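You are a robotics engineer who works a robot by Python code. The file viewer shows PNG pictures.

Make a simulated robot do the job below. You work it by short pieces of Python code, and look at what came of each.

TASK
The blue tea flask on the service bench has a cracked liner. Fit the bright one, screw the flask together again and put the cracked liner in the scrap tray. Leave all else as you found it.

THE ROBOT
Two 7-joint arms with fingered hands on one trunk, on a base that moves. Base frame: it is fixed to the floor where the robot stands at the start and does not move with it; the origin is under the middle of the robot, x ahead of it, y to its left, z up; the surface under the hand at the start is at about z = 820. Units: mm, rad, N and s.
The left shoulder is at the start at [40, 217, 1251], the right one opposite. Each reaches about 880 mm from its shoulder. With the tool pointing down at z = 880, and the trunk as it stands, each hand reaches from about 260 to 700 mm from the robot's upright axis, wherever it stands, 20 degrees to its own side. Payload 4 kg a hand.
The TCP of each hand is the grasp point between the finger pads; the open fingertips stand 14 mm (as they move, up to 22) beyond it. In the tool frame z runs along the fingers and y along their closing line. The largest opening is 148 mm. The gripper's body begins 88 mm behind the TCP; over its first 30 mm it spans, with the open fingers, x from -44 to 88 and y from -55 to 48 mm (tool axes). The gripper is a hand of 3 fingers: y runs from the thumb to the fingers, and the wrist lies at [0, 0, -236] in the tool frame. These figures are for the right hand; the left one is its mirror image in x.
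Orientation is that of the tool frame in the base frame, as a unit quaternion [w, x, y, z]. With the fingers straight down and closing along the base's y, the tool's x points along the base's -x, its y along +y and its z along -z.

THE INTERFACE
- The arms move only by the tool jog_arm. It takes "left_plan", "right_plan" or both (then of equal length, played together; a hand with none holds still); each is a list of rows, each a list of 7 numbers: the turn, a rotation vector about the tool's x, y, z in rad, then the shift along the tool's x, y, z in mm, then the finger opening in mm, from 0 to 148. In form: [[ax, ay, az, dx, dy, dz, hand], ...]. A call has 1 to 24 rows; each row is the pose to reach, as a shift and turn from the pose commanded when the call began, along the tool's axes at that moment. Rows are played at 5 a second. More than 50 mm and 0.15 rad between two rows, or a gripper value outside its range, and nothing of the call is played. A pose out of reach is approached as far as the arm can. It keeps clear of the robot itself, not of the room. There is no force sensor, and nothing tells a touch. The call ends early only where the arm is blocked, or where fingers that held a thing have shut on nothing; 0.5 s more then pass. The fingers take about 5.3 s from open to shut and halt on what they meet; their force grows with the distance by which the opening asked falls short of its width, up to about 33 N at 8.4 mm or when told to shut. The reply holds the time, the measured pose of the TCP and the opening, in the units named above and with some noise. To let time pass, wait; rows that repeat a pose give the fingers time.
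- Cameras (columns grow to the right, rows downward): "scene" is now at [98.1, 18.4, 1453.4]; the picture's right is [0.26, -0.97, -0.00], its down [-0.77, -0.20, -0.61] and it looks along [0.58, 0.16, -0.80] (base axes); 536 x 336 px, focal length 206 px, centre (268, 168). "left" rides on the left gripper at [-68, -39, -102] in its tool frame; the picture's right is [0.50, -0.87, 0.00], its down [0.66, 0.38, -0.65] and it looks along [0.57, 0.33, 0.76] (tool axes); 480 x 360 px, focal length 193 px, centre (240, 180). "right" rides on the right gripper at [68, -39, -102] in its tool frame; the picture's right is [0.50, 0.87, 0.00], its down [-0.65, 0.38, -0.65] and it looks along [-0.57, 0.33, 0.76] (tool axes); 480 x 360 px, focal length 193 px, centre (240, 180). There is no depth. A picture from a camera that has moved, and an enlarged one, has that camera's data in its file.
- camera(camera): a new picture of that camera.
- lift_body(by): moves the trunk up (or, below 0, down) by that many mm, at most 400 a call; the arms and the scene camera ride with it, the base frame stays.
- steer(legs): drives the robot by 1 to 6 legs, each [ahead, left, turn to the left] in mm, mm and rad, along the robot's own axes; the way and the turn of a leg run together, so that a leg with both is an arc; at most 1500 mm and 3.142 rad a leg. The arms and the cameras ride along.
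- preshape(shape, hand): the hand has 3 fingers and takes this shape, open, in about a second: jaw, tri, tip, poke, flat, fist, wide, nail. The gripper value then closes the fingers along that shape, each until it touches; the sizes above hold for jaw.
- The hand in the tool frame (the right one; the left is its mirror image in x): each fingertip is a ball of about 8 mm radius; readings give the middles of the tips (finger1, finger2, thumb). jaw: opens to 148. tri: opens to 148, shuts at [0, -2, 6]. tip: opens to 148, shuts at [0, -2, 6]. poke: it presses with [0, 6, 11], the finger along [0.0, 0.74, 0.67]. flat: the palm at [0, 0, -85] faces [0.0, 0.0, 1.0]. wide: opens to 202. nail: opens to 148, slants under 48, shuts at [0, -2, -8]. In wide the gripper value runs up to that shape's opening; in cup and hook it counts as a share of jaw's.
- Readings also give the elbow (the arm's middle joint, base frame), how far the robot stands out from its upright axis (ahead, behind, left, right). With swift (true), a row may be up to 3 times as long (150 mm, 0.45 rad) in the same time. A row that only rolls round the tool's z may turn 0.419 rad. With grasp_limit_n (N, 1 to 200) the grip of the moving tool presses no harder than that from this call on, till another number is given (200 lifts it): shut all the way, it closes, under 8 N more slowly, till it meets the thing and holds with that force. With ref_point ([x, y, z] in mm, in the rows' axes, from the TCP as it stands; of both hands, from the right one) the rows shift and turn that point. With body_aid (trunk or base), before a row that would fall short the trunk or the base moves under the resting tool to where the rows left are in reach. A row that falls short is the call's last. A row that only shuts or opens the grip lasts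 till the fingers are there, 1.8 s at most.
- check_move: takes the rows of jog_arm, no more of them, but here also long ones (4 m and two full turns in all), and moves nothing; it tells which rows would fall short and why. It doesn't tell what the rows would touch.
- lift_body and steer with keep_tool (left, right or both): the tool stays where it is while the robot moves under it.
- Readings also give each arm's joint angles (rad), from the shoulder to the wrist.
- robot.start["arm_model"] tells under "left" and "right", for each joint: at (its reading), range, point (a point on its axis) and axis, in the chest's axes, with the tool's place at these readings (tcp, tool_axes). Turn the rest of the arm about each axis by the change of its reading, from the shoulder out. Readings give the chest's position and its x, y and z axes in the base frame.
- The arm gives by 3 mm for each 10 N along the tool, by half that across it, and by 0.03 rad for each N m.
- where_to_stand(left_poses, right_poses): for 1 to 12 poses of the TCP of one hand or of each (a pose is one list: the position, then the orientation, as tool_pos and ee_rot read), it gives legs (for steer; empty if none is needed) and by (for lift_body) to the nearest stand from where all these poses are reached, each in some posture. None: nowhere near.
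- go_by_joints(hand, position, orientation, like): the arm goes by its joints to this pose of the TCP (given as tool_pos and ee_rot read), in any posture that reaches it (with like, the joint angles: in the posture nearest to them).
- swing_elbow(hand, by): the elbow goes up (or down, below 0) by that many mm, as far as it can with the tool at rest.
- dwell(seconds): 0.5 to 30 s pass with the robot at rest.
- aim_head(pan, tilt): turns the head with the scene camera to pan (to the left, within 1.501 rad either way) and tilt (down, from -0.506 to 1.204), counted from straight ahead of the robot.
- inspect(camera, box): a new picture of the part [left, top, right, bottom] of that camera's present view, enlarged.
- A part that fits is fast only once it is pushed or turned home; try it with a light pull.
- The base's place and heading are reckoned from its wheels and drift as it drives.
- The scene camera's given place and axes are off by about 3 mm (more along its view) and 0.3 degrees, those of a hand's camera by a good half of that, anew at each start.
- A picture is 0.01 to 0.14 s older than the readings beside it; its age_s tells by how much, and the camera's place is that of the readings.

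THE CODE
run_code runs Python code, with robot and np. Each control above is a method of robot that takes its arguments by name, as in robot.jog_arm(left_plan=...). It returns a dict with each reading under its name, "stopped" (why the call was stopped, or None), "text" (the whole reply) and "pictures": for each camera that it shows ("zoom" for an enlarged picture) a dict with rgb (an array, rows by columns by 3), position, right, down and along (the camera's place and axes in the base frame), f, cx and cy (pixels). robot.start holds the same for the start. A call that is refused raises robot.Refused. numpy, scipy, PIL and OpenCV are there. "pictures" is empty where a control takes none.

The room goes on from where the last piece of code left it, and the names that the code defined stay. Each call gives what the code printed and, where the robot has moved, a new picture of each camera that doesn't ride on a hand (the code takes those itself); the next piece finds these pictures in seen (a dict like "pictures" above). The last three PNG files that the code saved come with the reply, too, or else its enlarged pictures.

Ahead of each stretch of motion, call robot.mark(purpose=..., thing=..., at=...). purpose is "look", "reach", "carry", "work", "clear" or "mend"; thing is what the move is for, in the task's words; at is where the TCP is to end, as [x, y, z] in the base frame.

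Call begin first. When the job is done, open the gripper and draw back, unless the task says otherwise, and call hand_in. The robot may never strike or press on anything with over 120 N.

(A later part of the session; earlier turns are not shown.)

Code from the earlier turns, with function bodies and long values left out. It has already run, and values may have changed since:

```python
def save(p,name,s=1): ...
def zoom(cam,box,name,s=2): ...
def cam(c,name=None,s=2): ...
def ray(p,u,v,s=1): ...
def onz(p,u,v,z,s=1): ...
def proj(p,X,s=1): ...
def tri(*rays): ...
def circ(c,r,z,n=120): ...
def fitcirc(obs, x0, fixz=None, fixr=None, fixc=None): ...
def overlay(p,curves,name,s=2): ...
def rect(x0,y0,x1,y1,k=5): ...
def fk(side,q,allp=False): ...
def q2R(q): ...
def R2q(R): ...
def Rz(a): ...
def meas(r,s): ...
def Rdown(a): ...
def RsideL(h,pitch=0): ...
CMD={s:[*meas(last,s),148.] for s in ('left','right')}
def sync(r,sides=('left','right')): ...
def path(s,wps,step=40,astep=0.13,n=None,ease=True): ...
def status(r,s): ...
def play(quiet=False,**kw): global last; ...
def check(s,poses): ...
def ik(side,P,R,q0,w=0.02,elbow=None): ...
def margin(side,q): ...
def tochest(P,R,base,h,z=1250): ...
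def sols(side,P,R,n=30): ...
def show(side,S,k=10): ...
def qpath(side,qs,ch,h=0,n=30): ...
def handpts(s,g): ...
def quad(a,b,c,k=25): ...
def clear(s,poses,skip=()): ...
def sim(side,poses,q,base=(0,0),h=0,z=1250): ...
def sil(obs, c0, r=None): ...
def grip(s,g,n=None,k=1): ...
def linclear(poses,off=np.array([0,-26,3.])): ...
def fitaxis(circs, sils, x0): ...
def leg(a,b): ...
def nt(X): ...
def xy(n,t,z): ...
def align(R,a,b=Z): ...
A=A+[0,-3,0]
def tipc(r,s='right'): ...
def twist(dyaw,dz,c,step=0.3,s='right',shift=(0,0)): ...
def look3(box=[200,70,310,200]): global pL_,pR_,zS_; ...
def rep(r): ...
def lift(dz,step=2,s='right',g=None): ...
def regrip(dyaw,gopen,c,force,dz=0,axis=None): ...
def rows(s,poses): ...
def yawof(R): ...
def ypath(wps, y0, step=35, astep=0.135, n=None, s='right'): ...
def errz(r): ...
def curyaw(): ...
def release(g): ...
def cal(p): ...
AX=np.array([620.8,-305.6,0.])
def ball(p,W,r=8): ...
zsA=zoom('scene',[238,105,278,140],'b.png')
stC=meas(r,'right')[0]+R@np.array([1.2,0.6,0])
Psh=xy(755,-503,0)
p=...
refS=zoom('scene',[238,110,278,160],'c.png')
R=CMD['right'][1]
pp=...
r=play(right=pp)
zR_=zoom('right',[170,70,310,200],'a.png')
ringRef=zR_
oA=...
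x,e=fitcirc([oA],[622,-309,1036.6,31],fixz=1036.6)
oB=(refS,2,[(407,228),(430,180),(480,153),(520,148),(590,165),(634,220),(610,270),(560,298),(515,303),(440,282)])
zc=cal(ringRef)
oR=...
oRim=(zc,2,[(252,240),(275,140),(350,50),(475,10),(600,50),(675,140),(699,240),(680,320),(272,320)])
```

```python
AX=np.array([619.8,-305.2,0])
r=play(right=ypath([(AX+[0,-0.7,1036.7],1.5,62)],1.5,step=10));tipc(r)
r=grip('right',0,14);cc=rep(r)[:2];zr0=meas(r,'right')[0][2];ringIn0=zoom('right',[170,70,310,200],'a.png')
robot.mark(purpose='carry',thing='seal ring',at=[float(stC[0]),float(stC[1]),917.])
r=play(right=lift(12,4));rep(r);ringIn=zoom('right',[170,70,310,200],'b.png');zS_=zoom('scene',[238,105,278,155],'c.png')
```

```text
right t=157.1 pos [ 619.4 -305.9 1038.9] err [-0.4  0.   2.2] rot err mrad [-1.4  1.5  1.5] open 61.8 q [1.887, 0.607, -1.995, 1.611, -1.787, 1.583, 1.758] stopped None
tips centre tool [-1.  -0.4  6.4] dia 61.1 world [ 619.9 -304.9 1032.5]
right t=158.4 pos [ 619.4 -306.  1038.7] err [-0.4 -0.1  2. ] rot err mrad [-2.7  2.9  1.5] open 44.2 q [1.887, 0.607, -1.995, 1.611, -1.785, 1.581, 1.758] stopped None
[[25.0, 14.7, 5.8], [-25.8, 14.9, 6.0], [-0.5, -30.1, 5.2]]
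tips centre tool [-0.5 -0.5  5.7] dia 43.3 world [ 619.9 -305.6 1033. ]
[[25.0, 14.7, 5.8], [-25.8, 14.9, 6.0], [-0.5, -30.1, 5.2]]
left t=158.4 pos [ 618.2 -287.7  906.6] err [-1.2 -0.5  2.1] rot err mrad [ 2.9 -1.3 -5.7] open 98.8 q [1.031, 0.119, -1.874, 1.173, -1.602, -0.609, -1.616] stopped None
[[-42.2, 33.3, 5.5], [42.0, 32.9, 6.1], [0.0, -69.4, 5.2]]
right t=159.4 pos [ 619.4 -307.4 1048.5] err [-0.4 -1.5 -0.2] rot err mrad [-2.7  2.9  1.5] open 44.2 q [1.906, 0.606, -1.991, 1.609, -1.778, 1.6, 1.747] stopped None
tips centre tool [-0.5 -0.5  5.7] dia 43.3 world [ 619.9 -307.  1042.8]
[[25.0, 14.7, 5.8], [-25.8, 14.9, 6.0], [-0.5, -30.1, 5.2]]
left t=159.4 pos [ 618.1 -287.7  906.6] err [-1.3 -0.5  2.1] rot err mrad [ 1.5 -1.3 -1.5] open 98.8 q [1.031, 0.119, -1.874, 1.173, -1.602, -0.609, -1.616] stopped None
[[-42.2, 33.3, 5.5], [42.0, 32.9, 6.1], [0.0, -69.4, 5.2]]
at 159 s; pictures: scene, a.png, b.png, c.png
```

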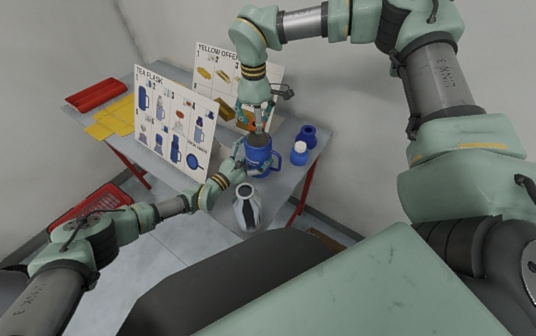

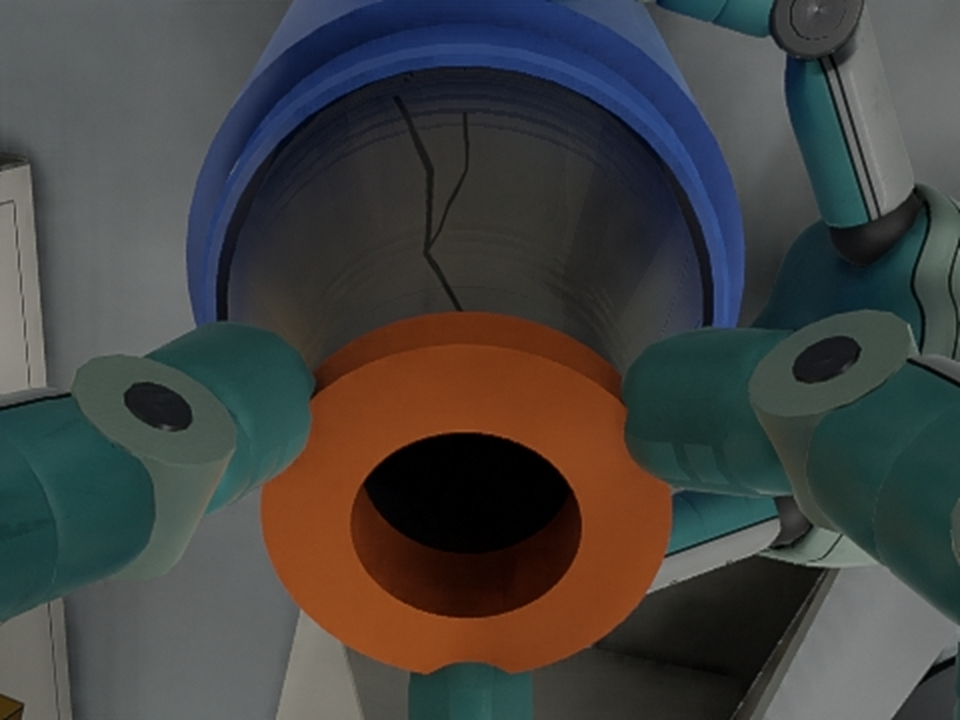

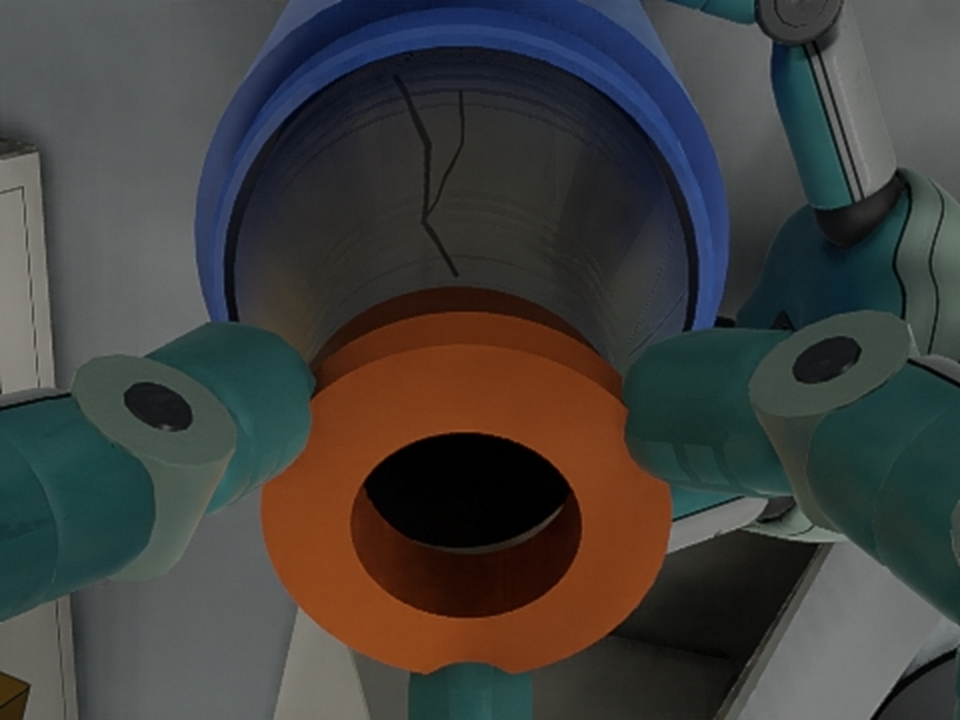

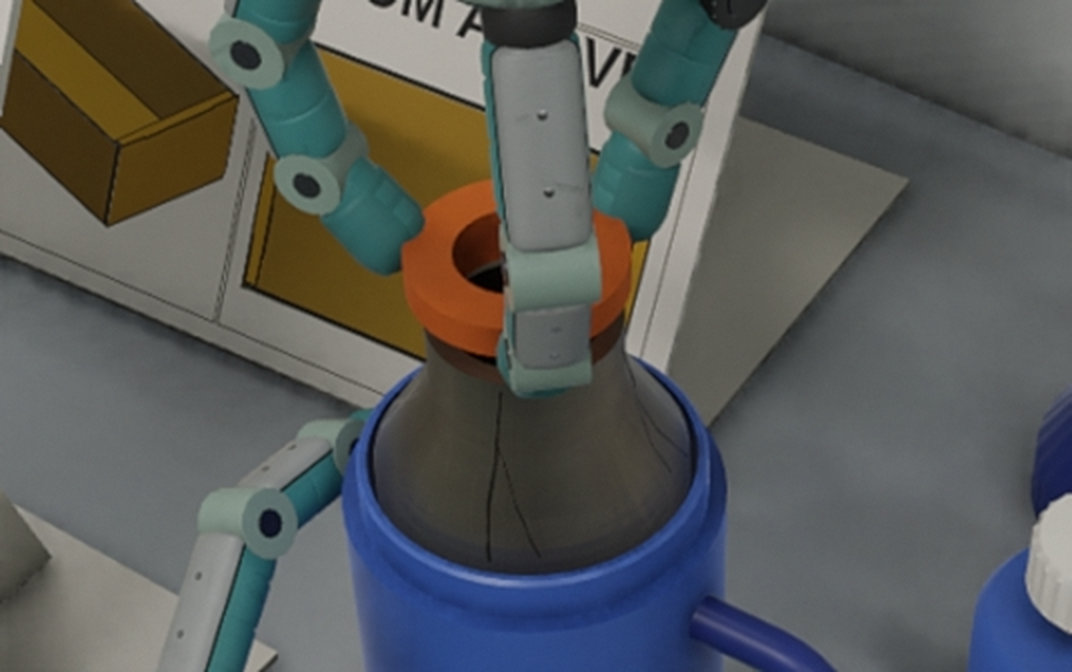

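```python
R=Rdown(1.5);Prg=np.array([stC[0]-0.5,stC[1]-0.5,0])-R@np.array([-0.5,-0.5,0])
pp=ypath([(AX+[0,0,1066],1.5),(xy(570,-458,1075),1.5),(Prg+[0,0,1010],1.5),(Prg+[0,0,924],1.5)],1.5,step=26)
r=play(right=pp);rep(r)
zlB=zoom('left',[325,10,415,120],'b.png');zR_=zoom('right',[170,70,310,200],'a.png');zsB=zoom('scene',[275,120,325,165],'c.png')
```

```text
right t=162.5 pos [ 763.4 -381.   923.8] err [ 1.3 -1.1 -0.2] rot err mrad [-2.7  2.9  1.5] open 44.4 q [1.717, 0.911, -2.098, 1.58, -1.868, 1.37, 1.548] stopped None
tips centre tool [-1.  -0.2  5.5] dia 43.8 world [ 763.7 -380.1  918.3]
[[25.6, 13.5, 5.6], [-26.0, 16.1, 5.6], [-0.5, -30.1, 5.2]]
left t=162.5 pos [ 618.1 -287.6  906.6] err [-1.3 -0.4  2.1] rot err mrad [ 0.   0.  -2.8] open 98.8 q [1.031, 0.119, -1.876, 1.173, -1.602, -0.611, -1.613] stopped None
[[-42.2, 33.3, 5.5], [42.0, 32.9, 6.1], [0.0, -69.4, 5.2]]
at 162 s; pictures: scene, b.png, a.png, c.png
```

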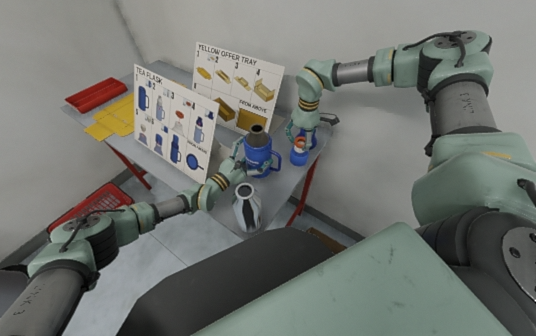

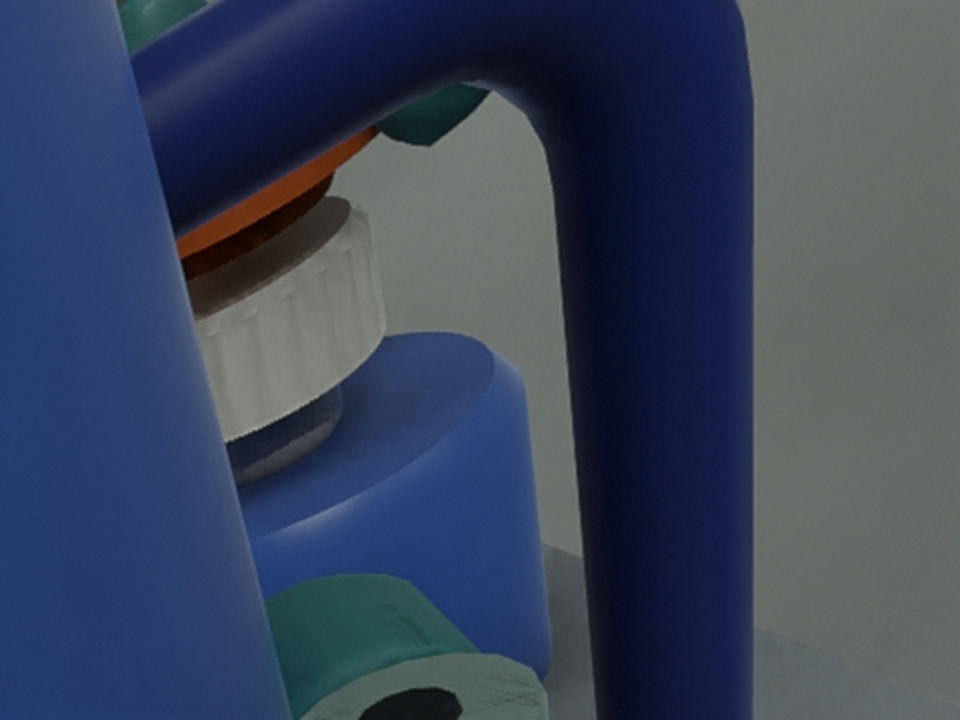

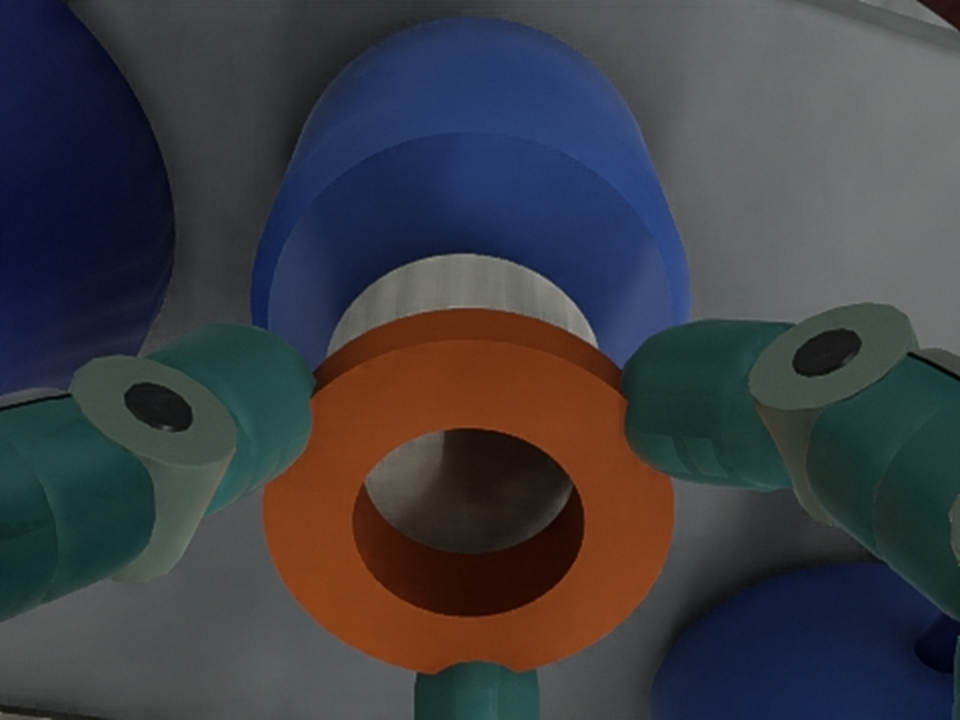

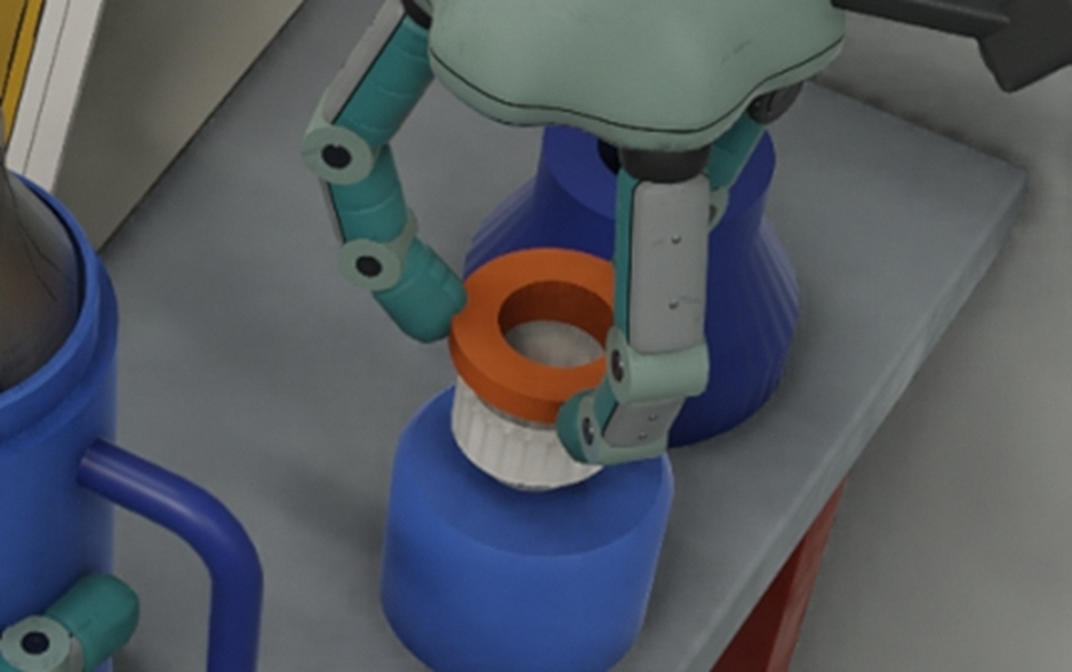

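```python
r=play(right=[(Prg+[0,0,z],R,0) for z in (920.5,917.5)]);tipc(r);zrg_tab=meas(r,'right')[0][2];rgC=meas(r,'right')[0]+R@np.array([-0.7,-0.4,0])
zlB0=zoom('left',[325,10,415,120],'c.png')
robot.mark(purpose='clear',thing='seal ring',at=(Prg+[0,0,950]).tolist())
release(62)
robot.mark(purpose='reach',thing='cracked liner',at=(AX+[0,0,1025]).tolist())
pp=ypath([(Prg+[0,0,955],1.5,62),(Prg+[0,0,1035],1.5,62),(xy(580,-462,1072),1.5,60),(AX+[0,0,1054],1.5,60)],1.5,step=30)
r=play(right=pp);rep(r);linRef=zoom('right',[170,70,310,200],'a.png');linRefPose=meas(r,'right');zlB=zoom('left',[325,10,415,120],'b.png');linRefS=zoom('scene',[238,110,278,160],'c.png')
```

```text
right t=163.9 pos [ 762.3 -380.4  918.7] err [ 0.2 -0.5  1.2] rot err mrad [-2.7  2.9  1.5] open 44.9 q [1.703, 0.906, -2.094, 1.571, -1.869, 1.36, 1.548] stopped None
tips centre tool [ 0.1 -0.5  5.3] dia 43.1 world [ 762.8 -380.6  913.4]
opened 61.4 [[32.6, 20.0, 6.3], [-34.2, 20.4, 5.4], [0.0, -39.5, 5.9]]
right t=167.6 pos [ 619.7 -305.2 1052. ] err [-0.1 -0.  -2. ] rot err mrad [-1.4  1.5  0.1] open 59.3 q [1.908, 0.604, -1.979, 1.602, -1.784, 1.621, 1.737] stopped None
tips centre tool [1.1 0.1 5.9] dia 60.4 world [ 619.5 -306.3 1046.1]
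[[33.7, 20.1, 6.3], [-32.3, 18.6, 6.1], [-0.2, -38.1, 5.2]]
left t=167.6 pos [ 618.  -287.5  906.6] err [-1.4 -0.3  2.1] rot err mrad [ 2.9 -1.3 -2.9] open 98.8 q [1.031, 0.119, -1.874, 1.173, -1.6, -0.607, -1.618] stopped None
[[-42.2, 33.3, 5.5], [42.0, 32.9, 6.1], [0.0, -69.4, 5.2]]
at 168 s; pictures: scene, a.png, b.png, c.png
```

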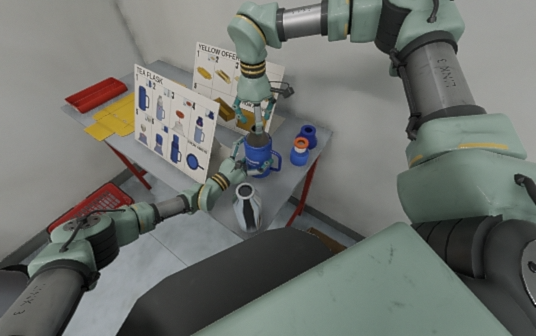

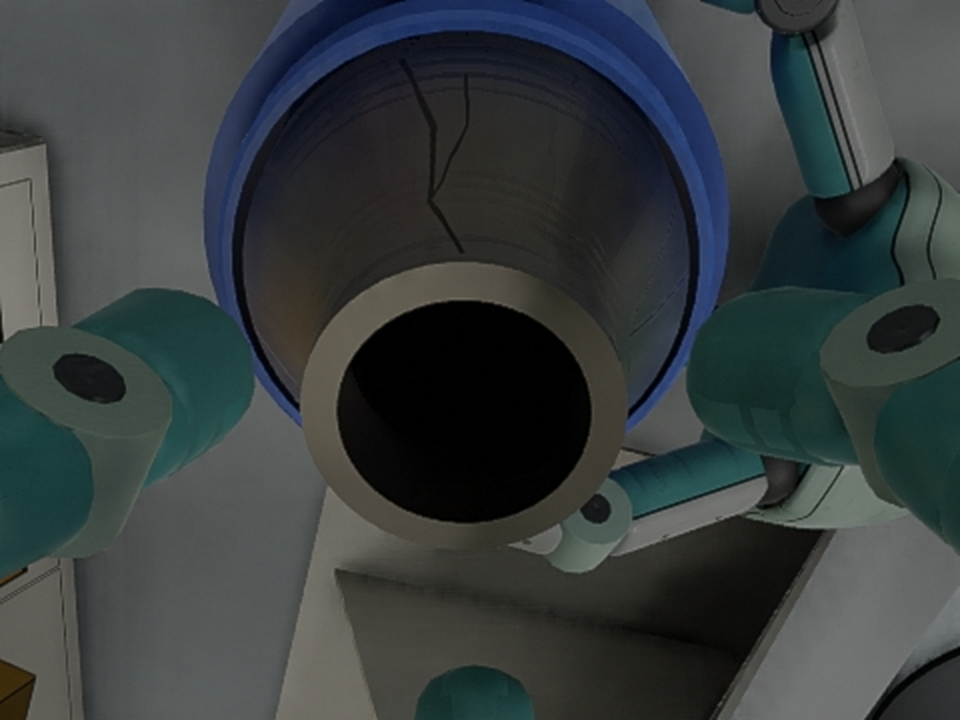

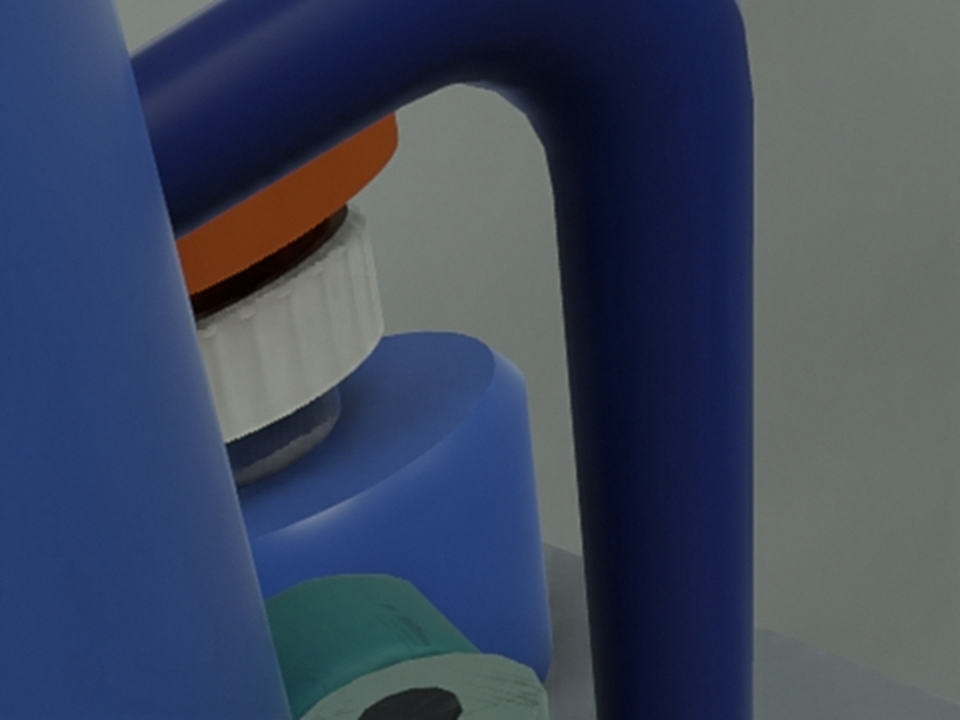

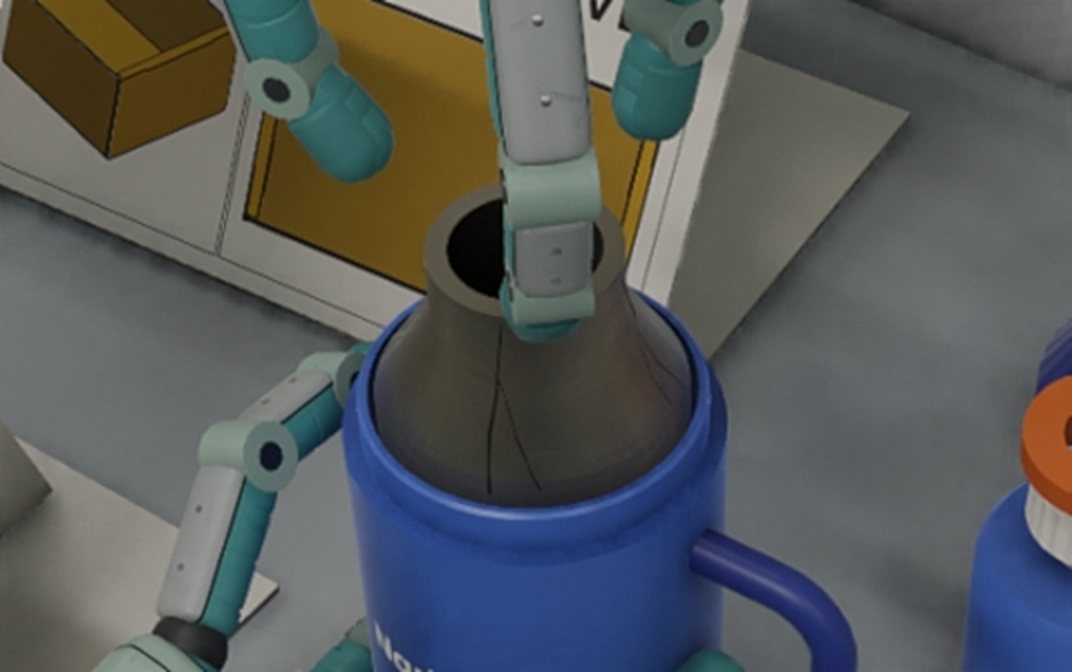

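```python
oL=(cal(linRef),2,[(337,412),(355,355),(400,315),(465,300),(530,315),(575,357),(592,412),(572,470),(525,510),(465,523),(400,508),(355,468)])
print(fitcirc([oL],[620,-305,1024,17.5],fixz=1024.5))
r=play(right=ypath([(AX+[0,0,1024],1.5,58)],1.5,step=10));tipc(r)
r=grip('right',0,16);cc=rep(r)[:2];zl0=meas(r,'right')[0][2];linIn0=zoom('right',[170,70,310,200],'a.png')
B=xy(429,-526,0)
robot.mark(purpose='carry',thing='cracked liner',at=(B+[0,0,1016]).tolist())
r=play(right=lift(14,5));rep(r);status(r,'left')
zR_=zoom('right',[170,70,310,200],'b.png');zS_=zoom('scene',[230,100,290,175],'c.png')
```

```text
(array([ 619.2, -304.8, 1024.5,   17.9]), 0.09)
right t=168.7 pos [ 620.  -305.7 1023.4] err [ 0.2 -0.5 -0.6] rot err mrad [-2.7  2.9  1.5] open 58.4 q [1.848, 0.607, -1.983, 1.609, -1.812, 1.569, 1.772] stopped None
tips centre tool [1.1 1.  6.2] dia 59.6 world [ 618.9 -306.8 1017.2]
right t=170.6 pos [ 619.7 -304.4 1022.2] err [-0.1  0.8 -1.8] rot err mrad [-2.7  2.9  1.5] open 40.0 q [1.848, 0.607, -1.983, 1.611, -1.813, 1.569, 1.773] stopped None
[[23.3, 13.3, 6.0], [-24.2, 14.4, 4.5], [0.1, -26.9, 5.8]]
tips centre tool [-0.8  0.4  5.4] dia 38.6 world [ 619.3 -303.6 1016.8]
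[[23.3, 13.3, 6.0], [-24.2, 14.4, 4.5], [0.1, -26.9, 5.8]]
left t=170.6 pos [ 618.2 -287.5  906.6] err [-1.2 -0.3  2.1] rot err mrad [ 1.5 -1.3 -4.3] open 98.8 q [1.031, 0.119, -1.874, 1.173, -1.602, -0.609, -1.616] stopped None
[[-42.2, 33.3, 5.5], [42.0, 32.9, 6.1], [0.0, -69.4, 5.2]]
right t=171.7 pos [ 619.3 -304.2 1037.9] err [-0.5  1.  -0.1] rot err mrad [-2.7  2.9  1.5] open 40.0 q [1.876, 0.609, -1.979, 1.606, -1.801, 1.595, 1.752] stopped None
tips centre tool [-0.8  0.4  5.4] dia 38.6 world [ 618.9 -303.4 1032.5]
[[23.3, 13.3, 6.0], [-24.2, 14.4, 4.5], [0.1, -26.9, 5.8]]
left t=171.7 pos [ 618.1 -287.6  906.6] err [-1.3 -0.4  2.1] rot err mrad [ 2.9 -1.3 -2.9] open 98.8 q [1.031, 0.119, -1.874, 1.173, -1.602, -0.609, -1.616] stopped None
[[-42.2, 33.3, 5.5], [42.0, 32.9, 6.1], [0.0, -69.4, 5.2]]
left t=171.7 pos [ 618.1 -287.6  906.6] err [-1.3 -0.4  2.1] rot err mrad [ 2.9 -1.3 -2.9] open 98.8 q [1.031, 0.119, -1.874, 1.173, -1.602, -0.609, -1.616] stopped None
at 172 s; pictures: scene, a.png, b.png, c.png
```

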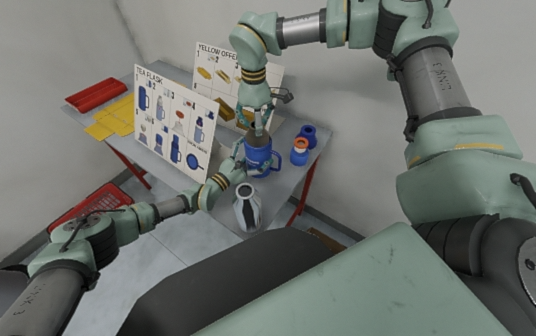

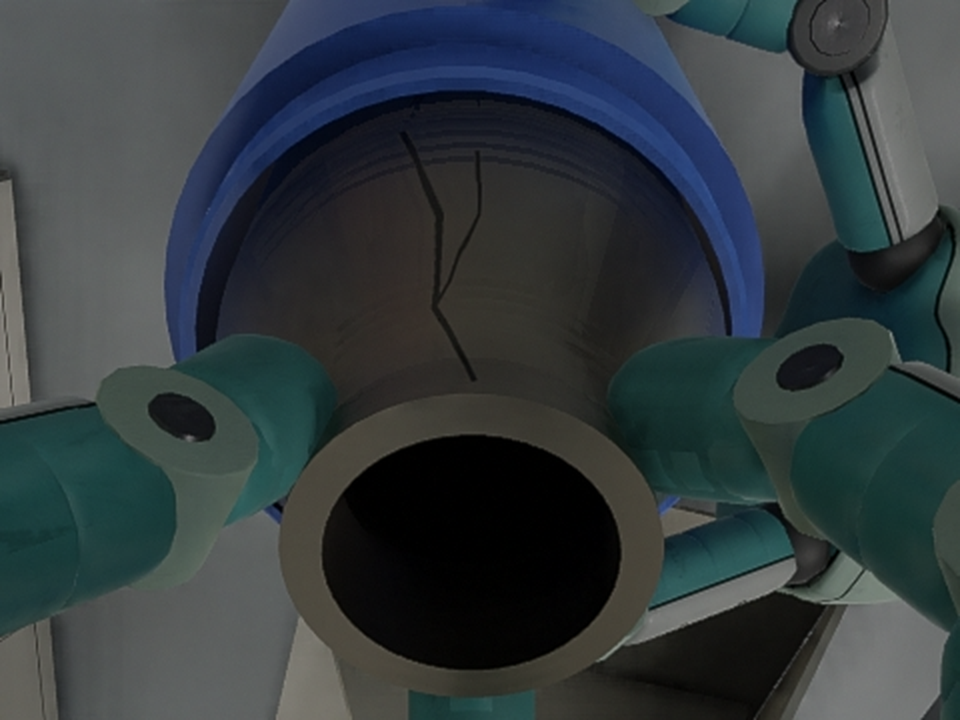

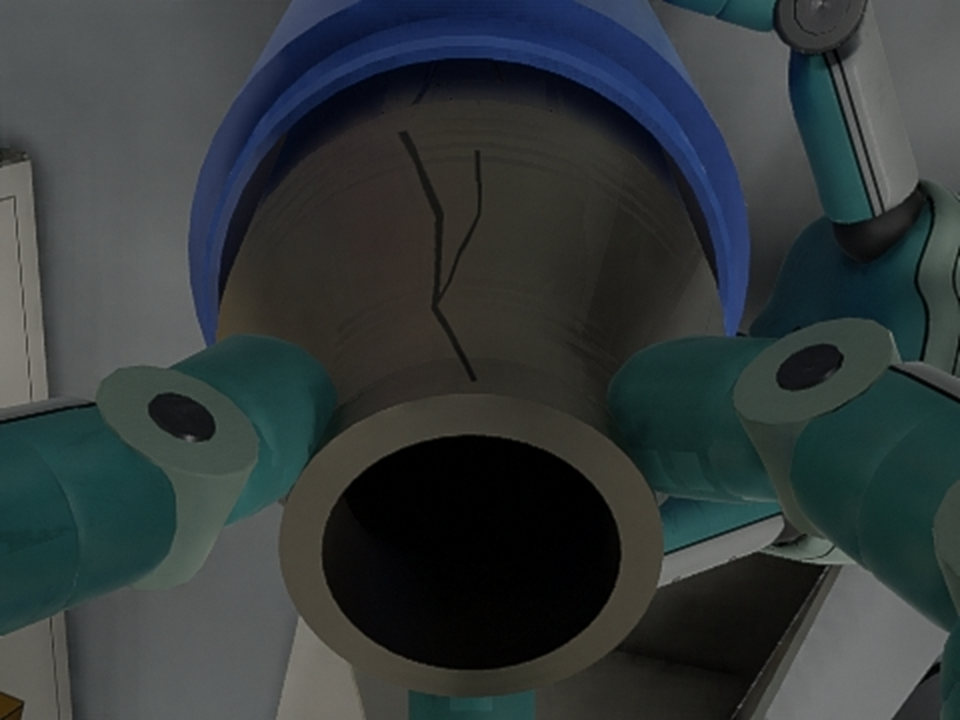

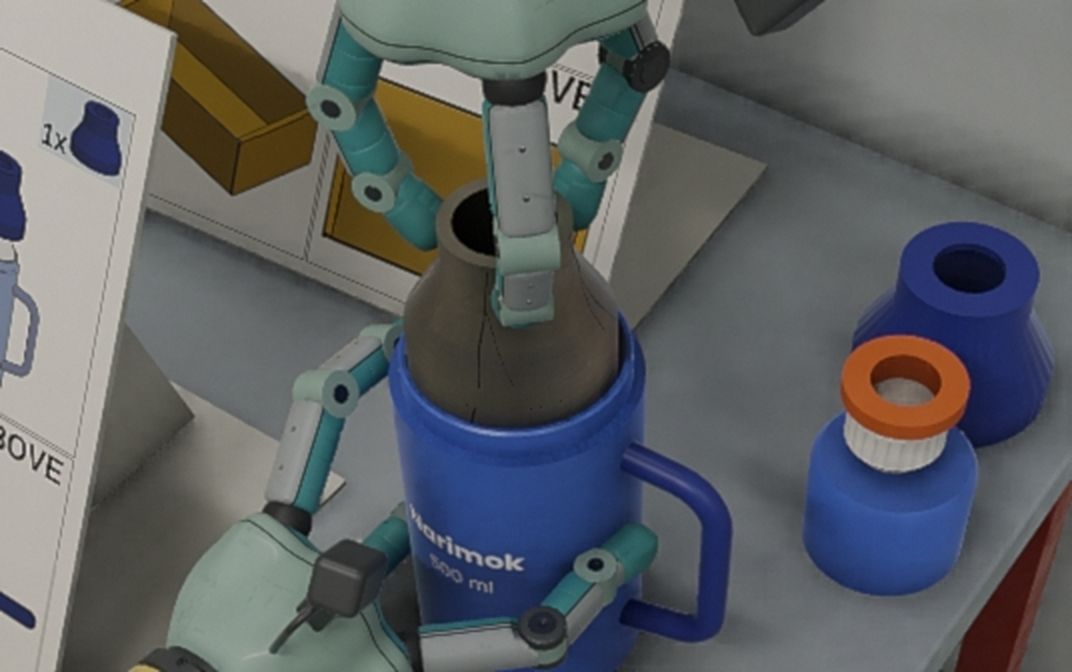

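```python
pp=ypath([(AX+[0,0,1110],1.5),(AX+[0,0,1182],1.5),(xy(505,-450,1208),1.5),(xy(445,-515,1195),1.5),(B+[0,0,1130],1.5),(B+[0,0,1026],1.5)],1.5,step=22)
rr=check('right',pp+[(B+[0,0,1010],Rdown(1.5),0)])
if 'every row' in rr['text']: r=play(right=pp);rep(r)
pR_=cam('right','a.png');zS_=zoom('scene',[215,110,315,235],'c.png');bodyS=zoom('scene',[238,110,278,160],'b.png')
```

```text
22 rows: every row is in reach
right fingertips at the last pose, as now bent (base frame): [[531.0, -450.0, 1004.0], [534.0, -403.0, 1005.0], [573.0, -430.0, 1004.0]]
right t=176.5 pos [ 546.6 -428.7 1028. ] err [ 0.7 -0.5  2. ] rot err mrad [-2.7  2.9  1.5] open 40.0 q [1.909, 0.716, -1.958, 2.192, -1.909, 1.543, 2.267] stopped None
tips centre tool [-1.1  0.2  5.5] dia 38.3 world [ 546.5 -427.6 1022.5]
[[23.0, 12.7, 6.2], [-24.2, 14.4, 4.5], [0.1, -26.9, 5.8]]
left t=176.5 pos [ 618.1 -287.8  906.7] err [-1.3 -0.6  2.2] rot err mrad [ 2.9 -1.3 -2.9] open 98.8 q [1.03, 0.117, -1.876, 1.169, -1.604, -0.611, -1.611] stopped None
[[-43.4, 34.2, 5.3], [42.0, 32.9, 6.1], [0.0, -69.4, 5.2]]
at 176 s; pictures: scene, a.png, c.png, b.png
```

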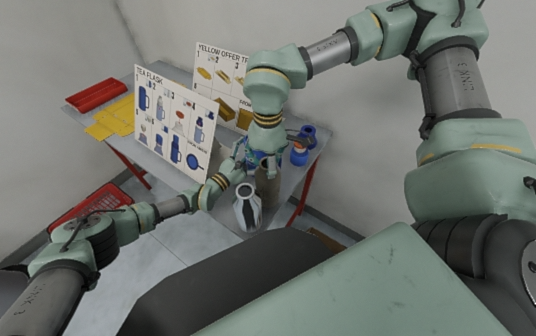

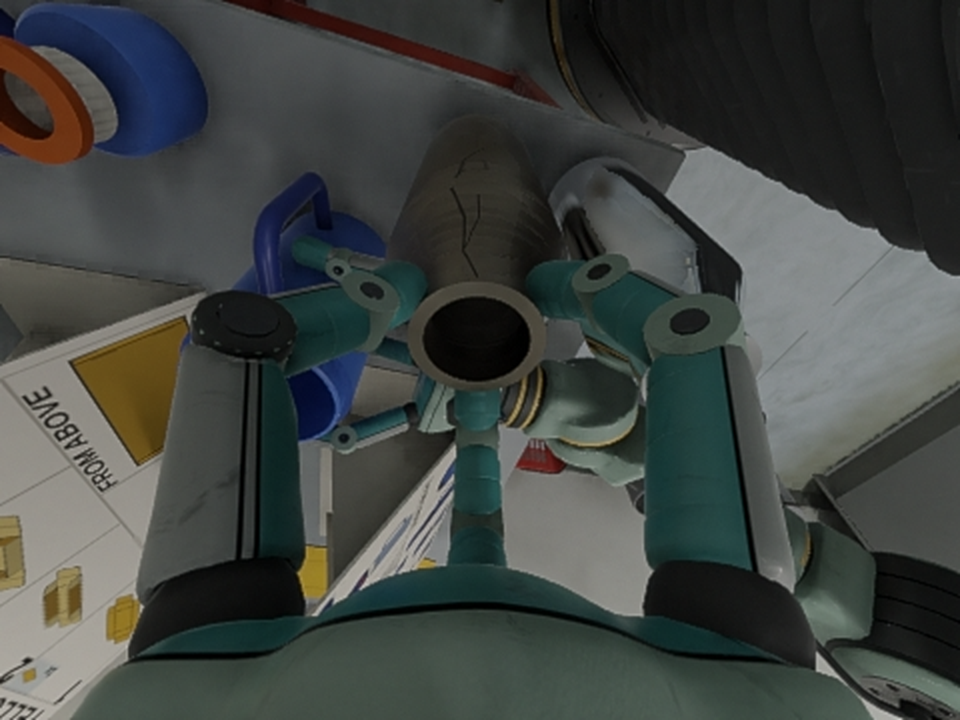

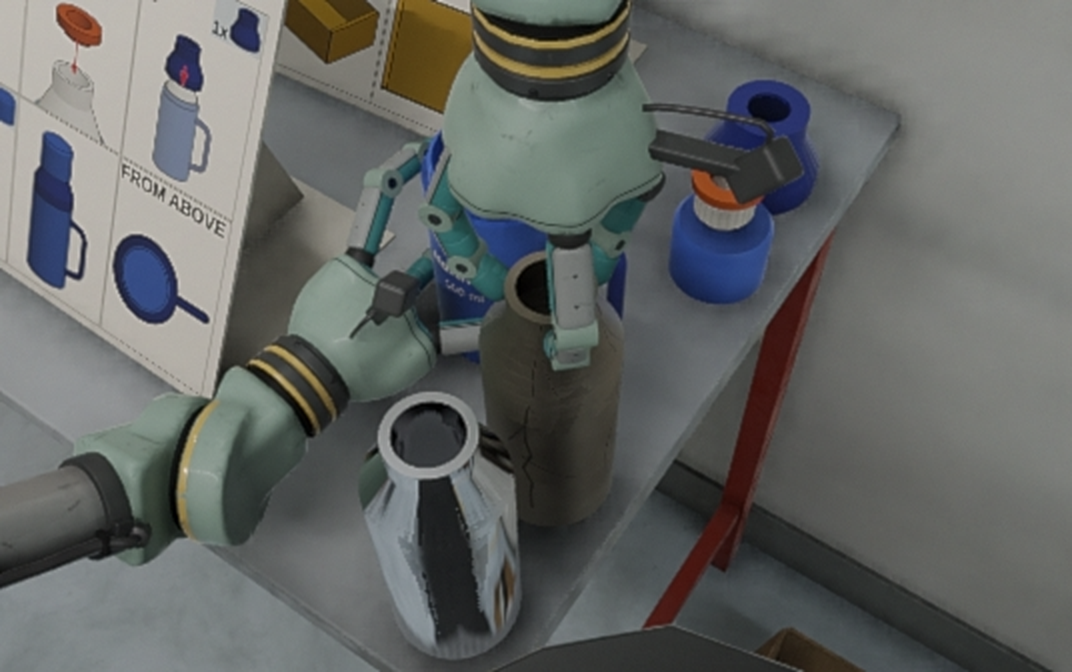

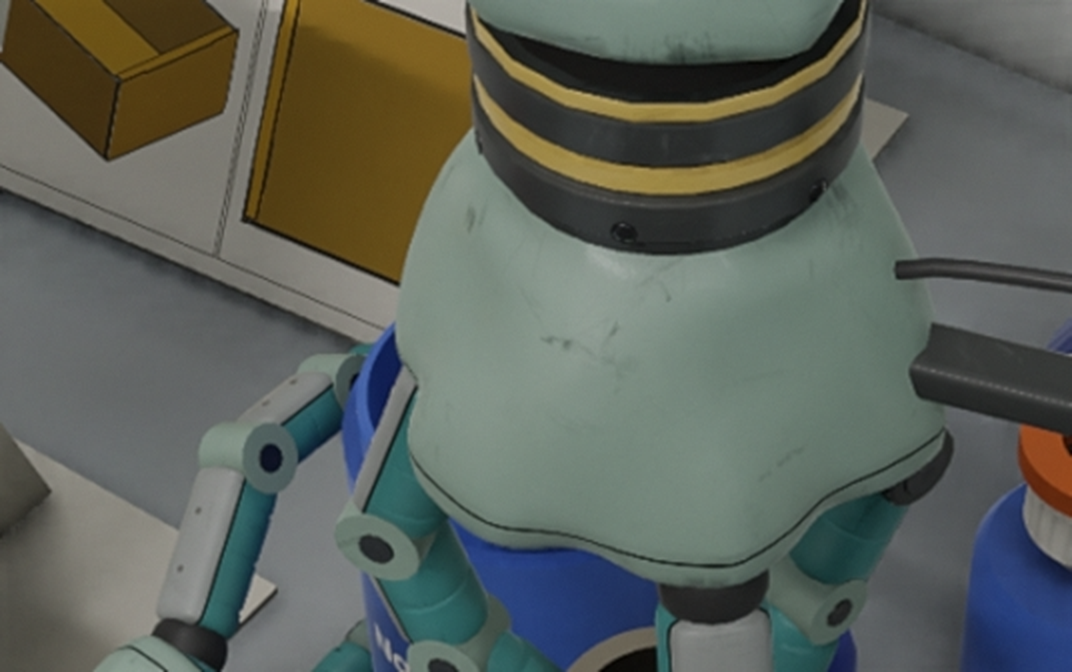

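```python
R=Rdown(1.5)
r=play(right=[(B+[0,0,z],R,0) for z in (1020,1015.5,1012)]);tipc(r)
for i in range(2):
    if errz(r)<2.6:
        zp=meas(r,'right')[0][2];r=play(right=lift(-2));tipc(r)
        if zp-meas(r,'right')[0][2]<0.9: break
zB=meas(r,'right')[0][2];BC=meas(r,'right')[0]+R@np.array([-0.9,0.3,0])
robot.mark(purpose='clear',thing='cracked liner',at=(B+[0,0,1045]).tolist())
release(58)
robot.mark(purpose='reach',thing='bright liner',at=[float(A[0]),float(A[1]),1016.])
A0=np.array([A[0],A[1],0])
pp=ypath([(B+[0,0,1046],1.5,60),((B+A0)/2+[0,0,1060],1.5,60),(A0+[0,0,1048],1.5,60)],1.5,step=20)
rr=check('right',pp+[(A0+[0,0,1010],R,60),(A0+[0,0,1200],R,60)])
if 'every row' in rr['text']: r=play(right=pp);rep(r)
zR_=zoom('right',[170,70,310,200],'a.png');zS_=zoom('scene',[215,110,315,235],'c.png');pR_=cam('right','b.png')
```

```text
right t=177.5 pos [ 546.  -427.6 1014.8] err [0.1 0.6 2.8] rot err mrad [-2.7  2.9  1.5] open 40.1 q [1.88, 0.712, -1.967, 2.194, -1.939, 1.525, 2.286] stopped None
tips centre tool [0.1 0.9 5.6] dia 39.5 world [ 545.1 -427.6 1009.2]
opened 58.3 [[32.7, 18.1, 5.7], [-31.4, 18.8, 5.7], [-0.4, -37.4, 5.6]]
10 rows: every row is in reach
right fingertips at the last pose, as now bent (base frame): [[435.0, -476.0, 1194.0], [439.0, -412.0, 1195.0], [492.0, -448.0, 1194.0]]
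right t=181.4 pos [ 454.8 -447.  1048.9] err [-0.2 -1.4  0.9] rot err mrad [-2.7  2.9  1.5] open 59.9 q [1.904, 0.499, -1.827, 2.29, -1.871, 1.564, 2.58] stopped None
tips centre tool [ 1.1 -0.5  5.9] dia 59.7 world [ 455.2 -448.2 1043. ]
[[33.0, 19.9, 5.6], [-31.4, 18.8, 5.7], [-0.3, -38.3, 6.3]]
left t=181.4 pos [ 617.9 -287.6  906.7] err [-1.5 -0.4  2.2] rot err mrad [ 4.4 -2.6 -4.2] open 98.8 q [1.031, 0.117, -1.876, 1.169, -1.604, -0.611, -1.613] stopped None
[[-43.4, 34.2, 5.3], [42.0, 32.9, 6.1], [0.0, -69.4, 5.2]]
at 181 s; pictures: scene, a.png, c.png, b.png
```

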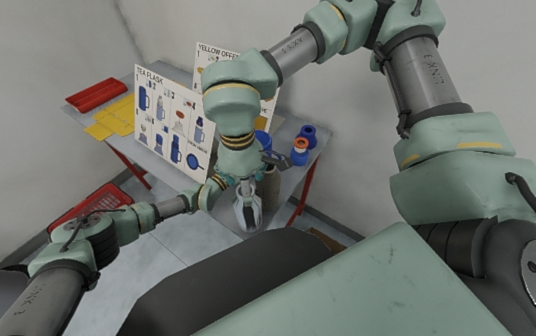

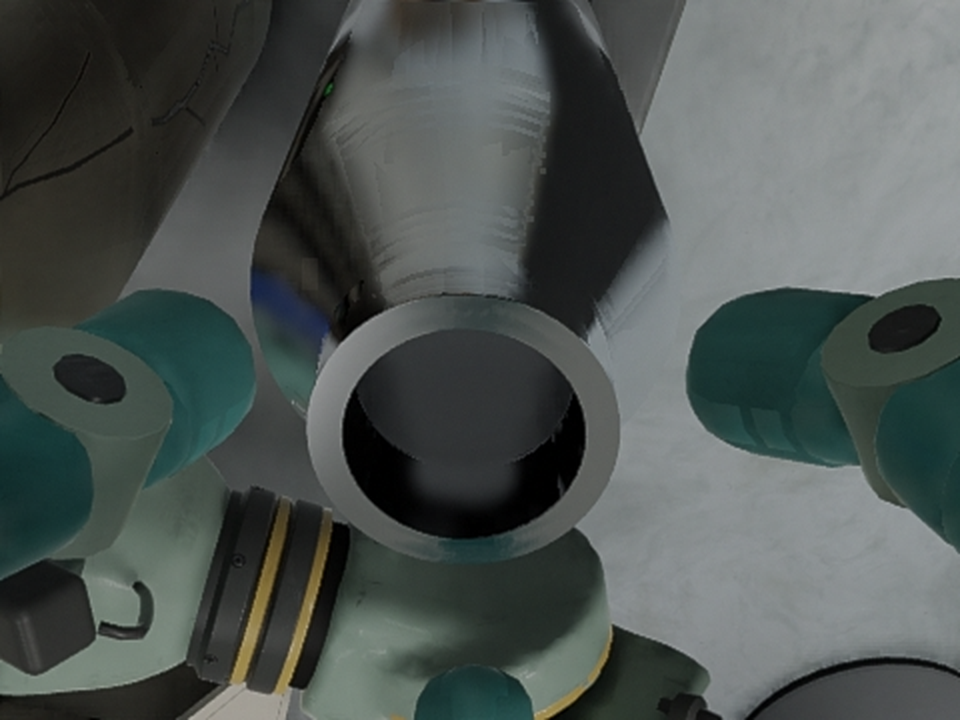

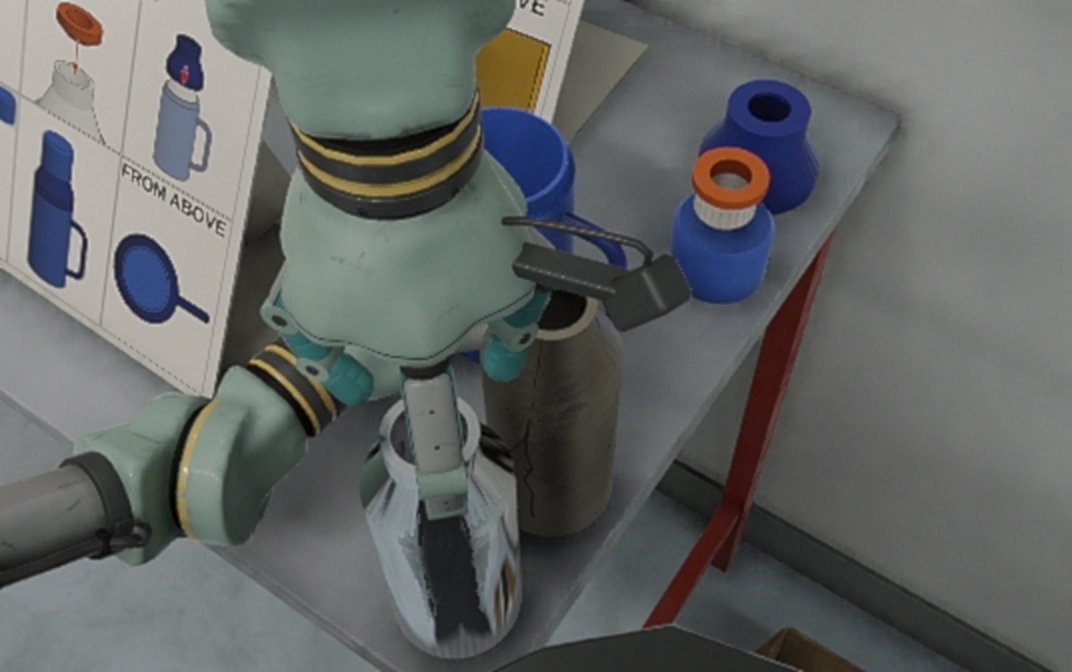

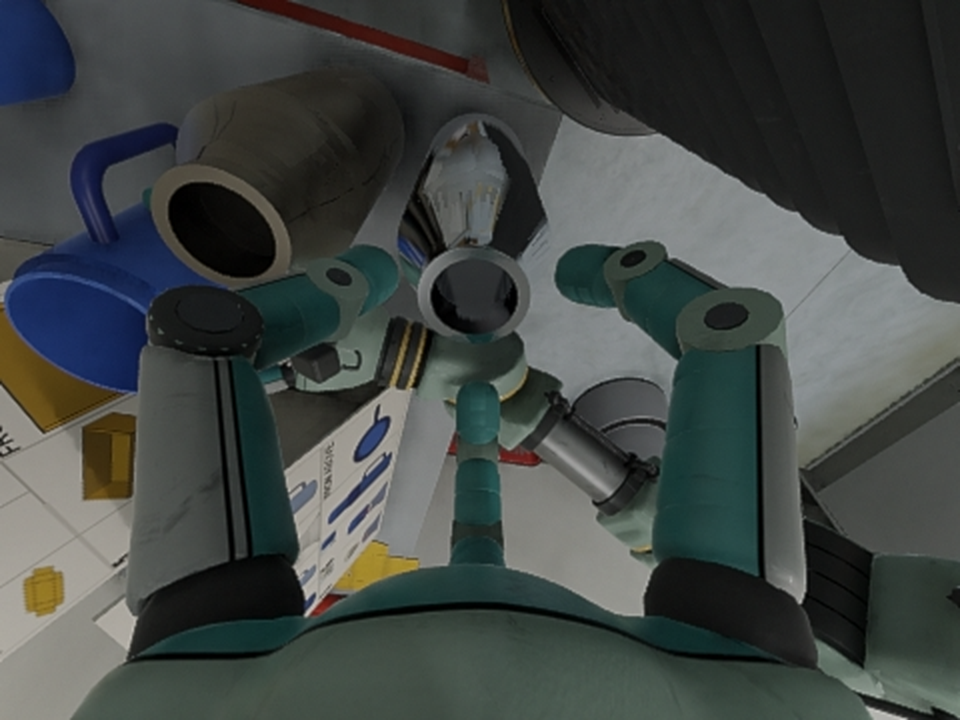

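```python
oL2=(cal(zR_),2,[(342,435),(360,380),(402,343),(464,329),(527,343),(568,381),(586,435),(567,490),(522,526),(464,539),(404,525),(360,488)])
x,e=fitcirc([oL2],[455,-445,1017,17.9],fixr=17.9);print(x,e)
x,e=fitcirc([oL2],[455,-445,1017,17.9],fixz=1017);print(x,e)
A1=np.array([x[0],x[1],0])
r=play(right=ypath([(A1+[0,0.5,1036],1.5,58),(A1+[0,0.5,1014.5],1.5,58)],1.5,step=9));tipc(r)
r=grip('right',0,16);cc=rep(r)[:2];zl1=meas(r,'right')[0][2];linIn1=zoom('right',[170,70,310,200],'a.png');pR_=cam('right','b.png')
```

```text
[ 451.4 -441.7 1016.5   17.9] 0.08
[ 451.6 -442.  1017.    17.8] 0.08
right t=182.7 pos [ 451.  -441.9 1013.6] err [-0.6 -0.4 -0.9] rot err mrad [-2.7  2.9  1.5] open 58.9 q [1.843, 0.471, -1.89, 2.278, -1.95, 1.51, 2.627] stopped None
tips centre tool [1.1 0.4 5.8] dia 58.7 world [ 450.5 -443.  1007.8]
right t=183.9 pos [ 451.5 -442.5 1013.5] err [-0.1 -1.  -1. ] rot err mrad [-2.7  2.9  1.5] open 40.1 q [1.841, 0.471, -1.89, 2.278, -1.951, 1.508, 2.627] stopped None
[[23.1, 13.1, 5.6], [-24.3, 12.7, 6.0], [-0.7, -28.6, 6.1]]
tips centre tool [-0.5 -1.1  5.9] dia 39.0 world [ 452.6 -442.1 1007.6]
[[23.1, 13.1, 5.6], [-24.3, 12.7, 6.0], [-0.7, -28.6, 6.1]]
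left t=183.9 pos [ 617.9 -287.5  906.6] err [-1.5 -0.3  2.1] rot err mrad [ 4.4 -2.6 -1.4] open 98.8 q [1.03, 0.117, -1.876, 1.168, -1.604, -0.611, -1.611] stopped None
[[-43.4, 34.2, 5.3], [42.0, 32.9, 6.1], [0.0, -69.4, 5.2]]
at 184 s; pictures: scene, a.png, b.png
```

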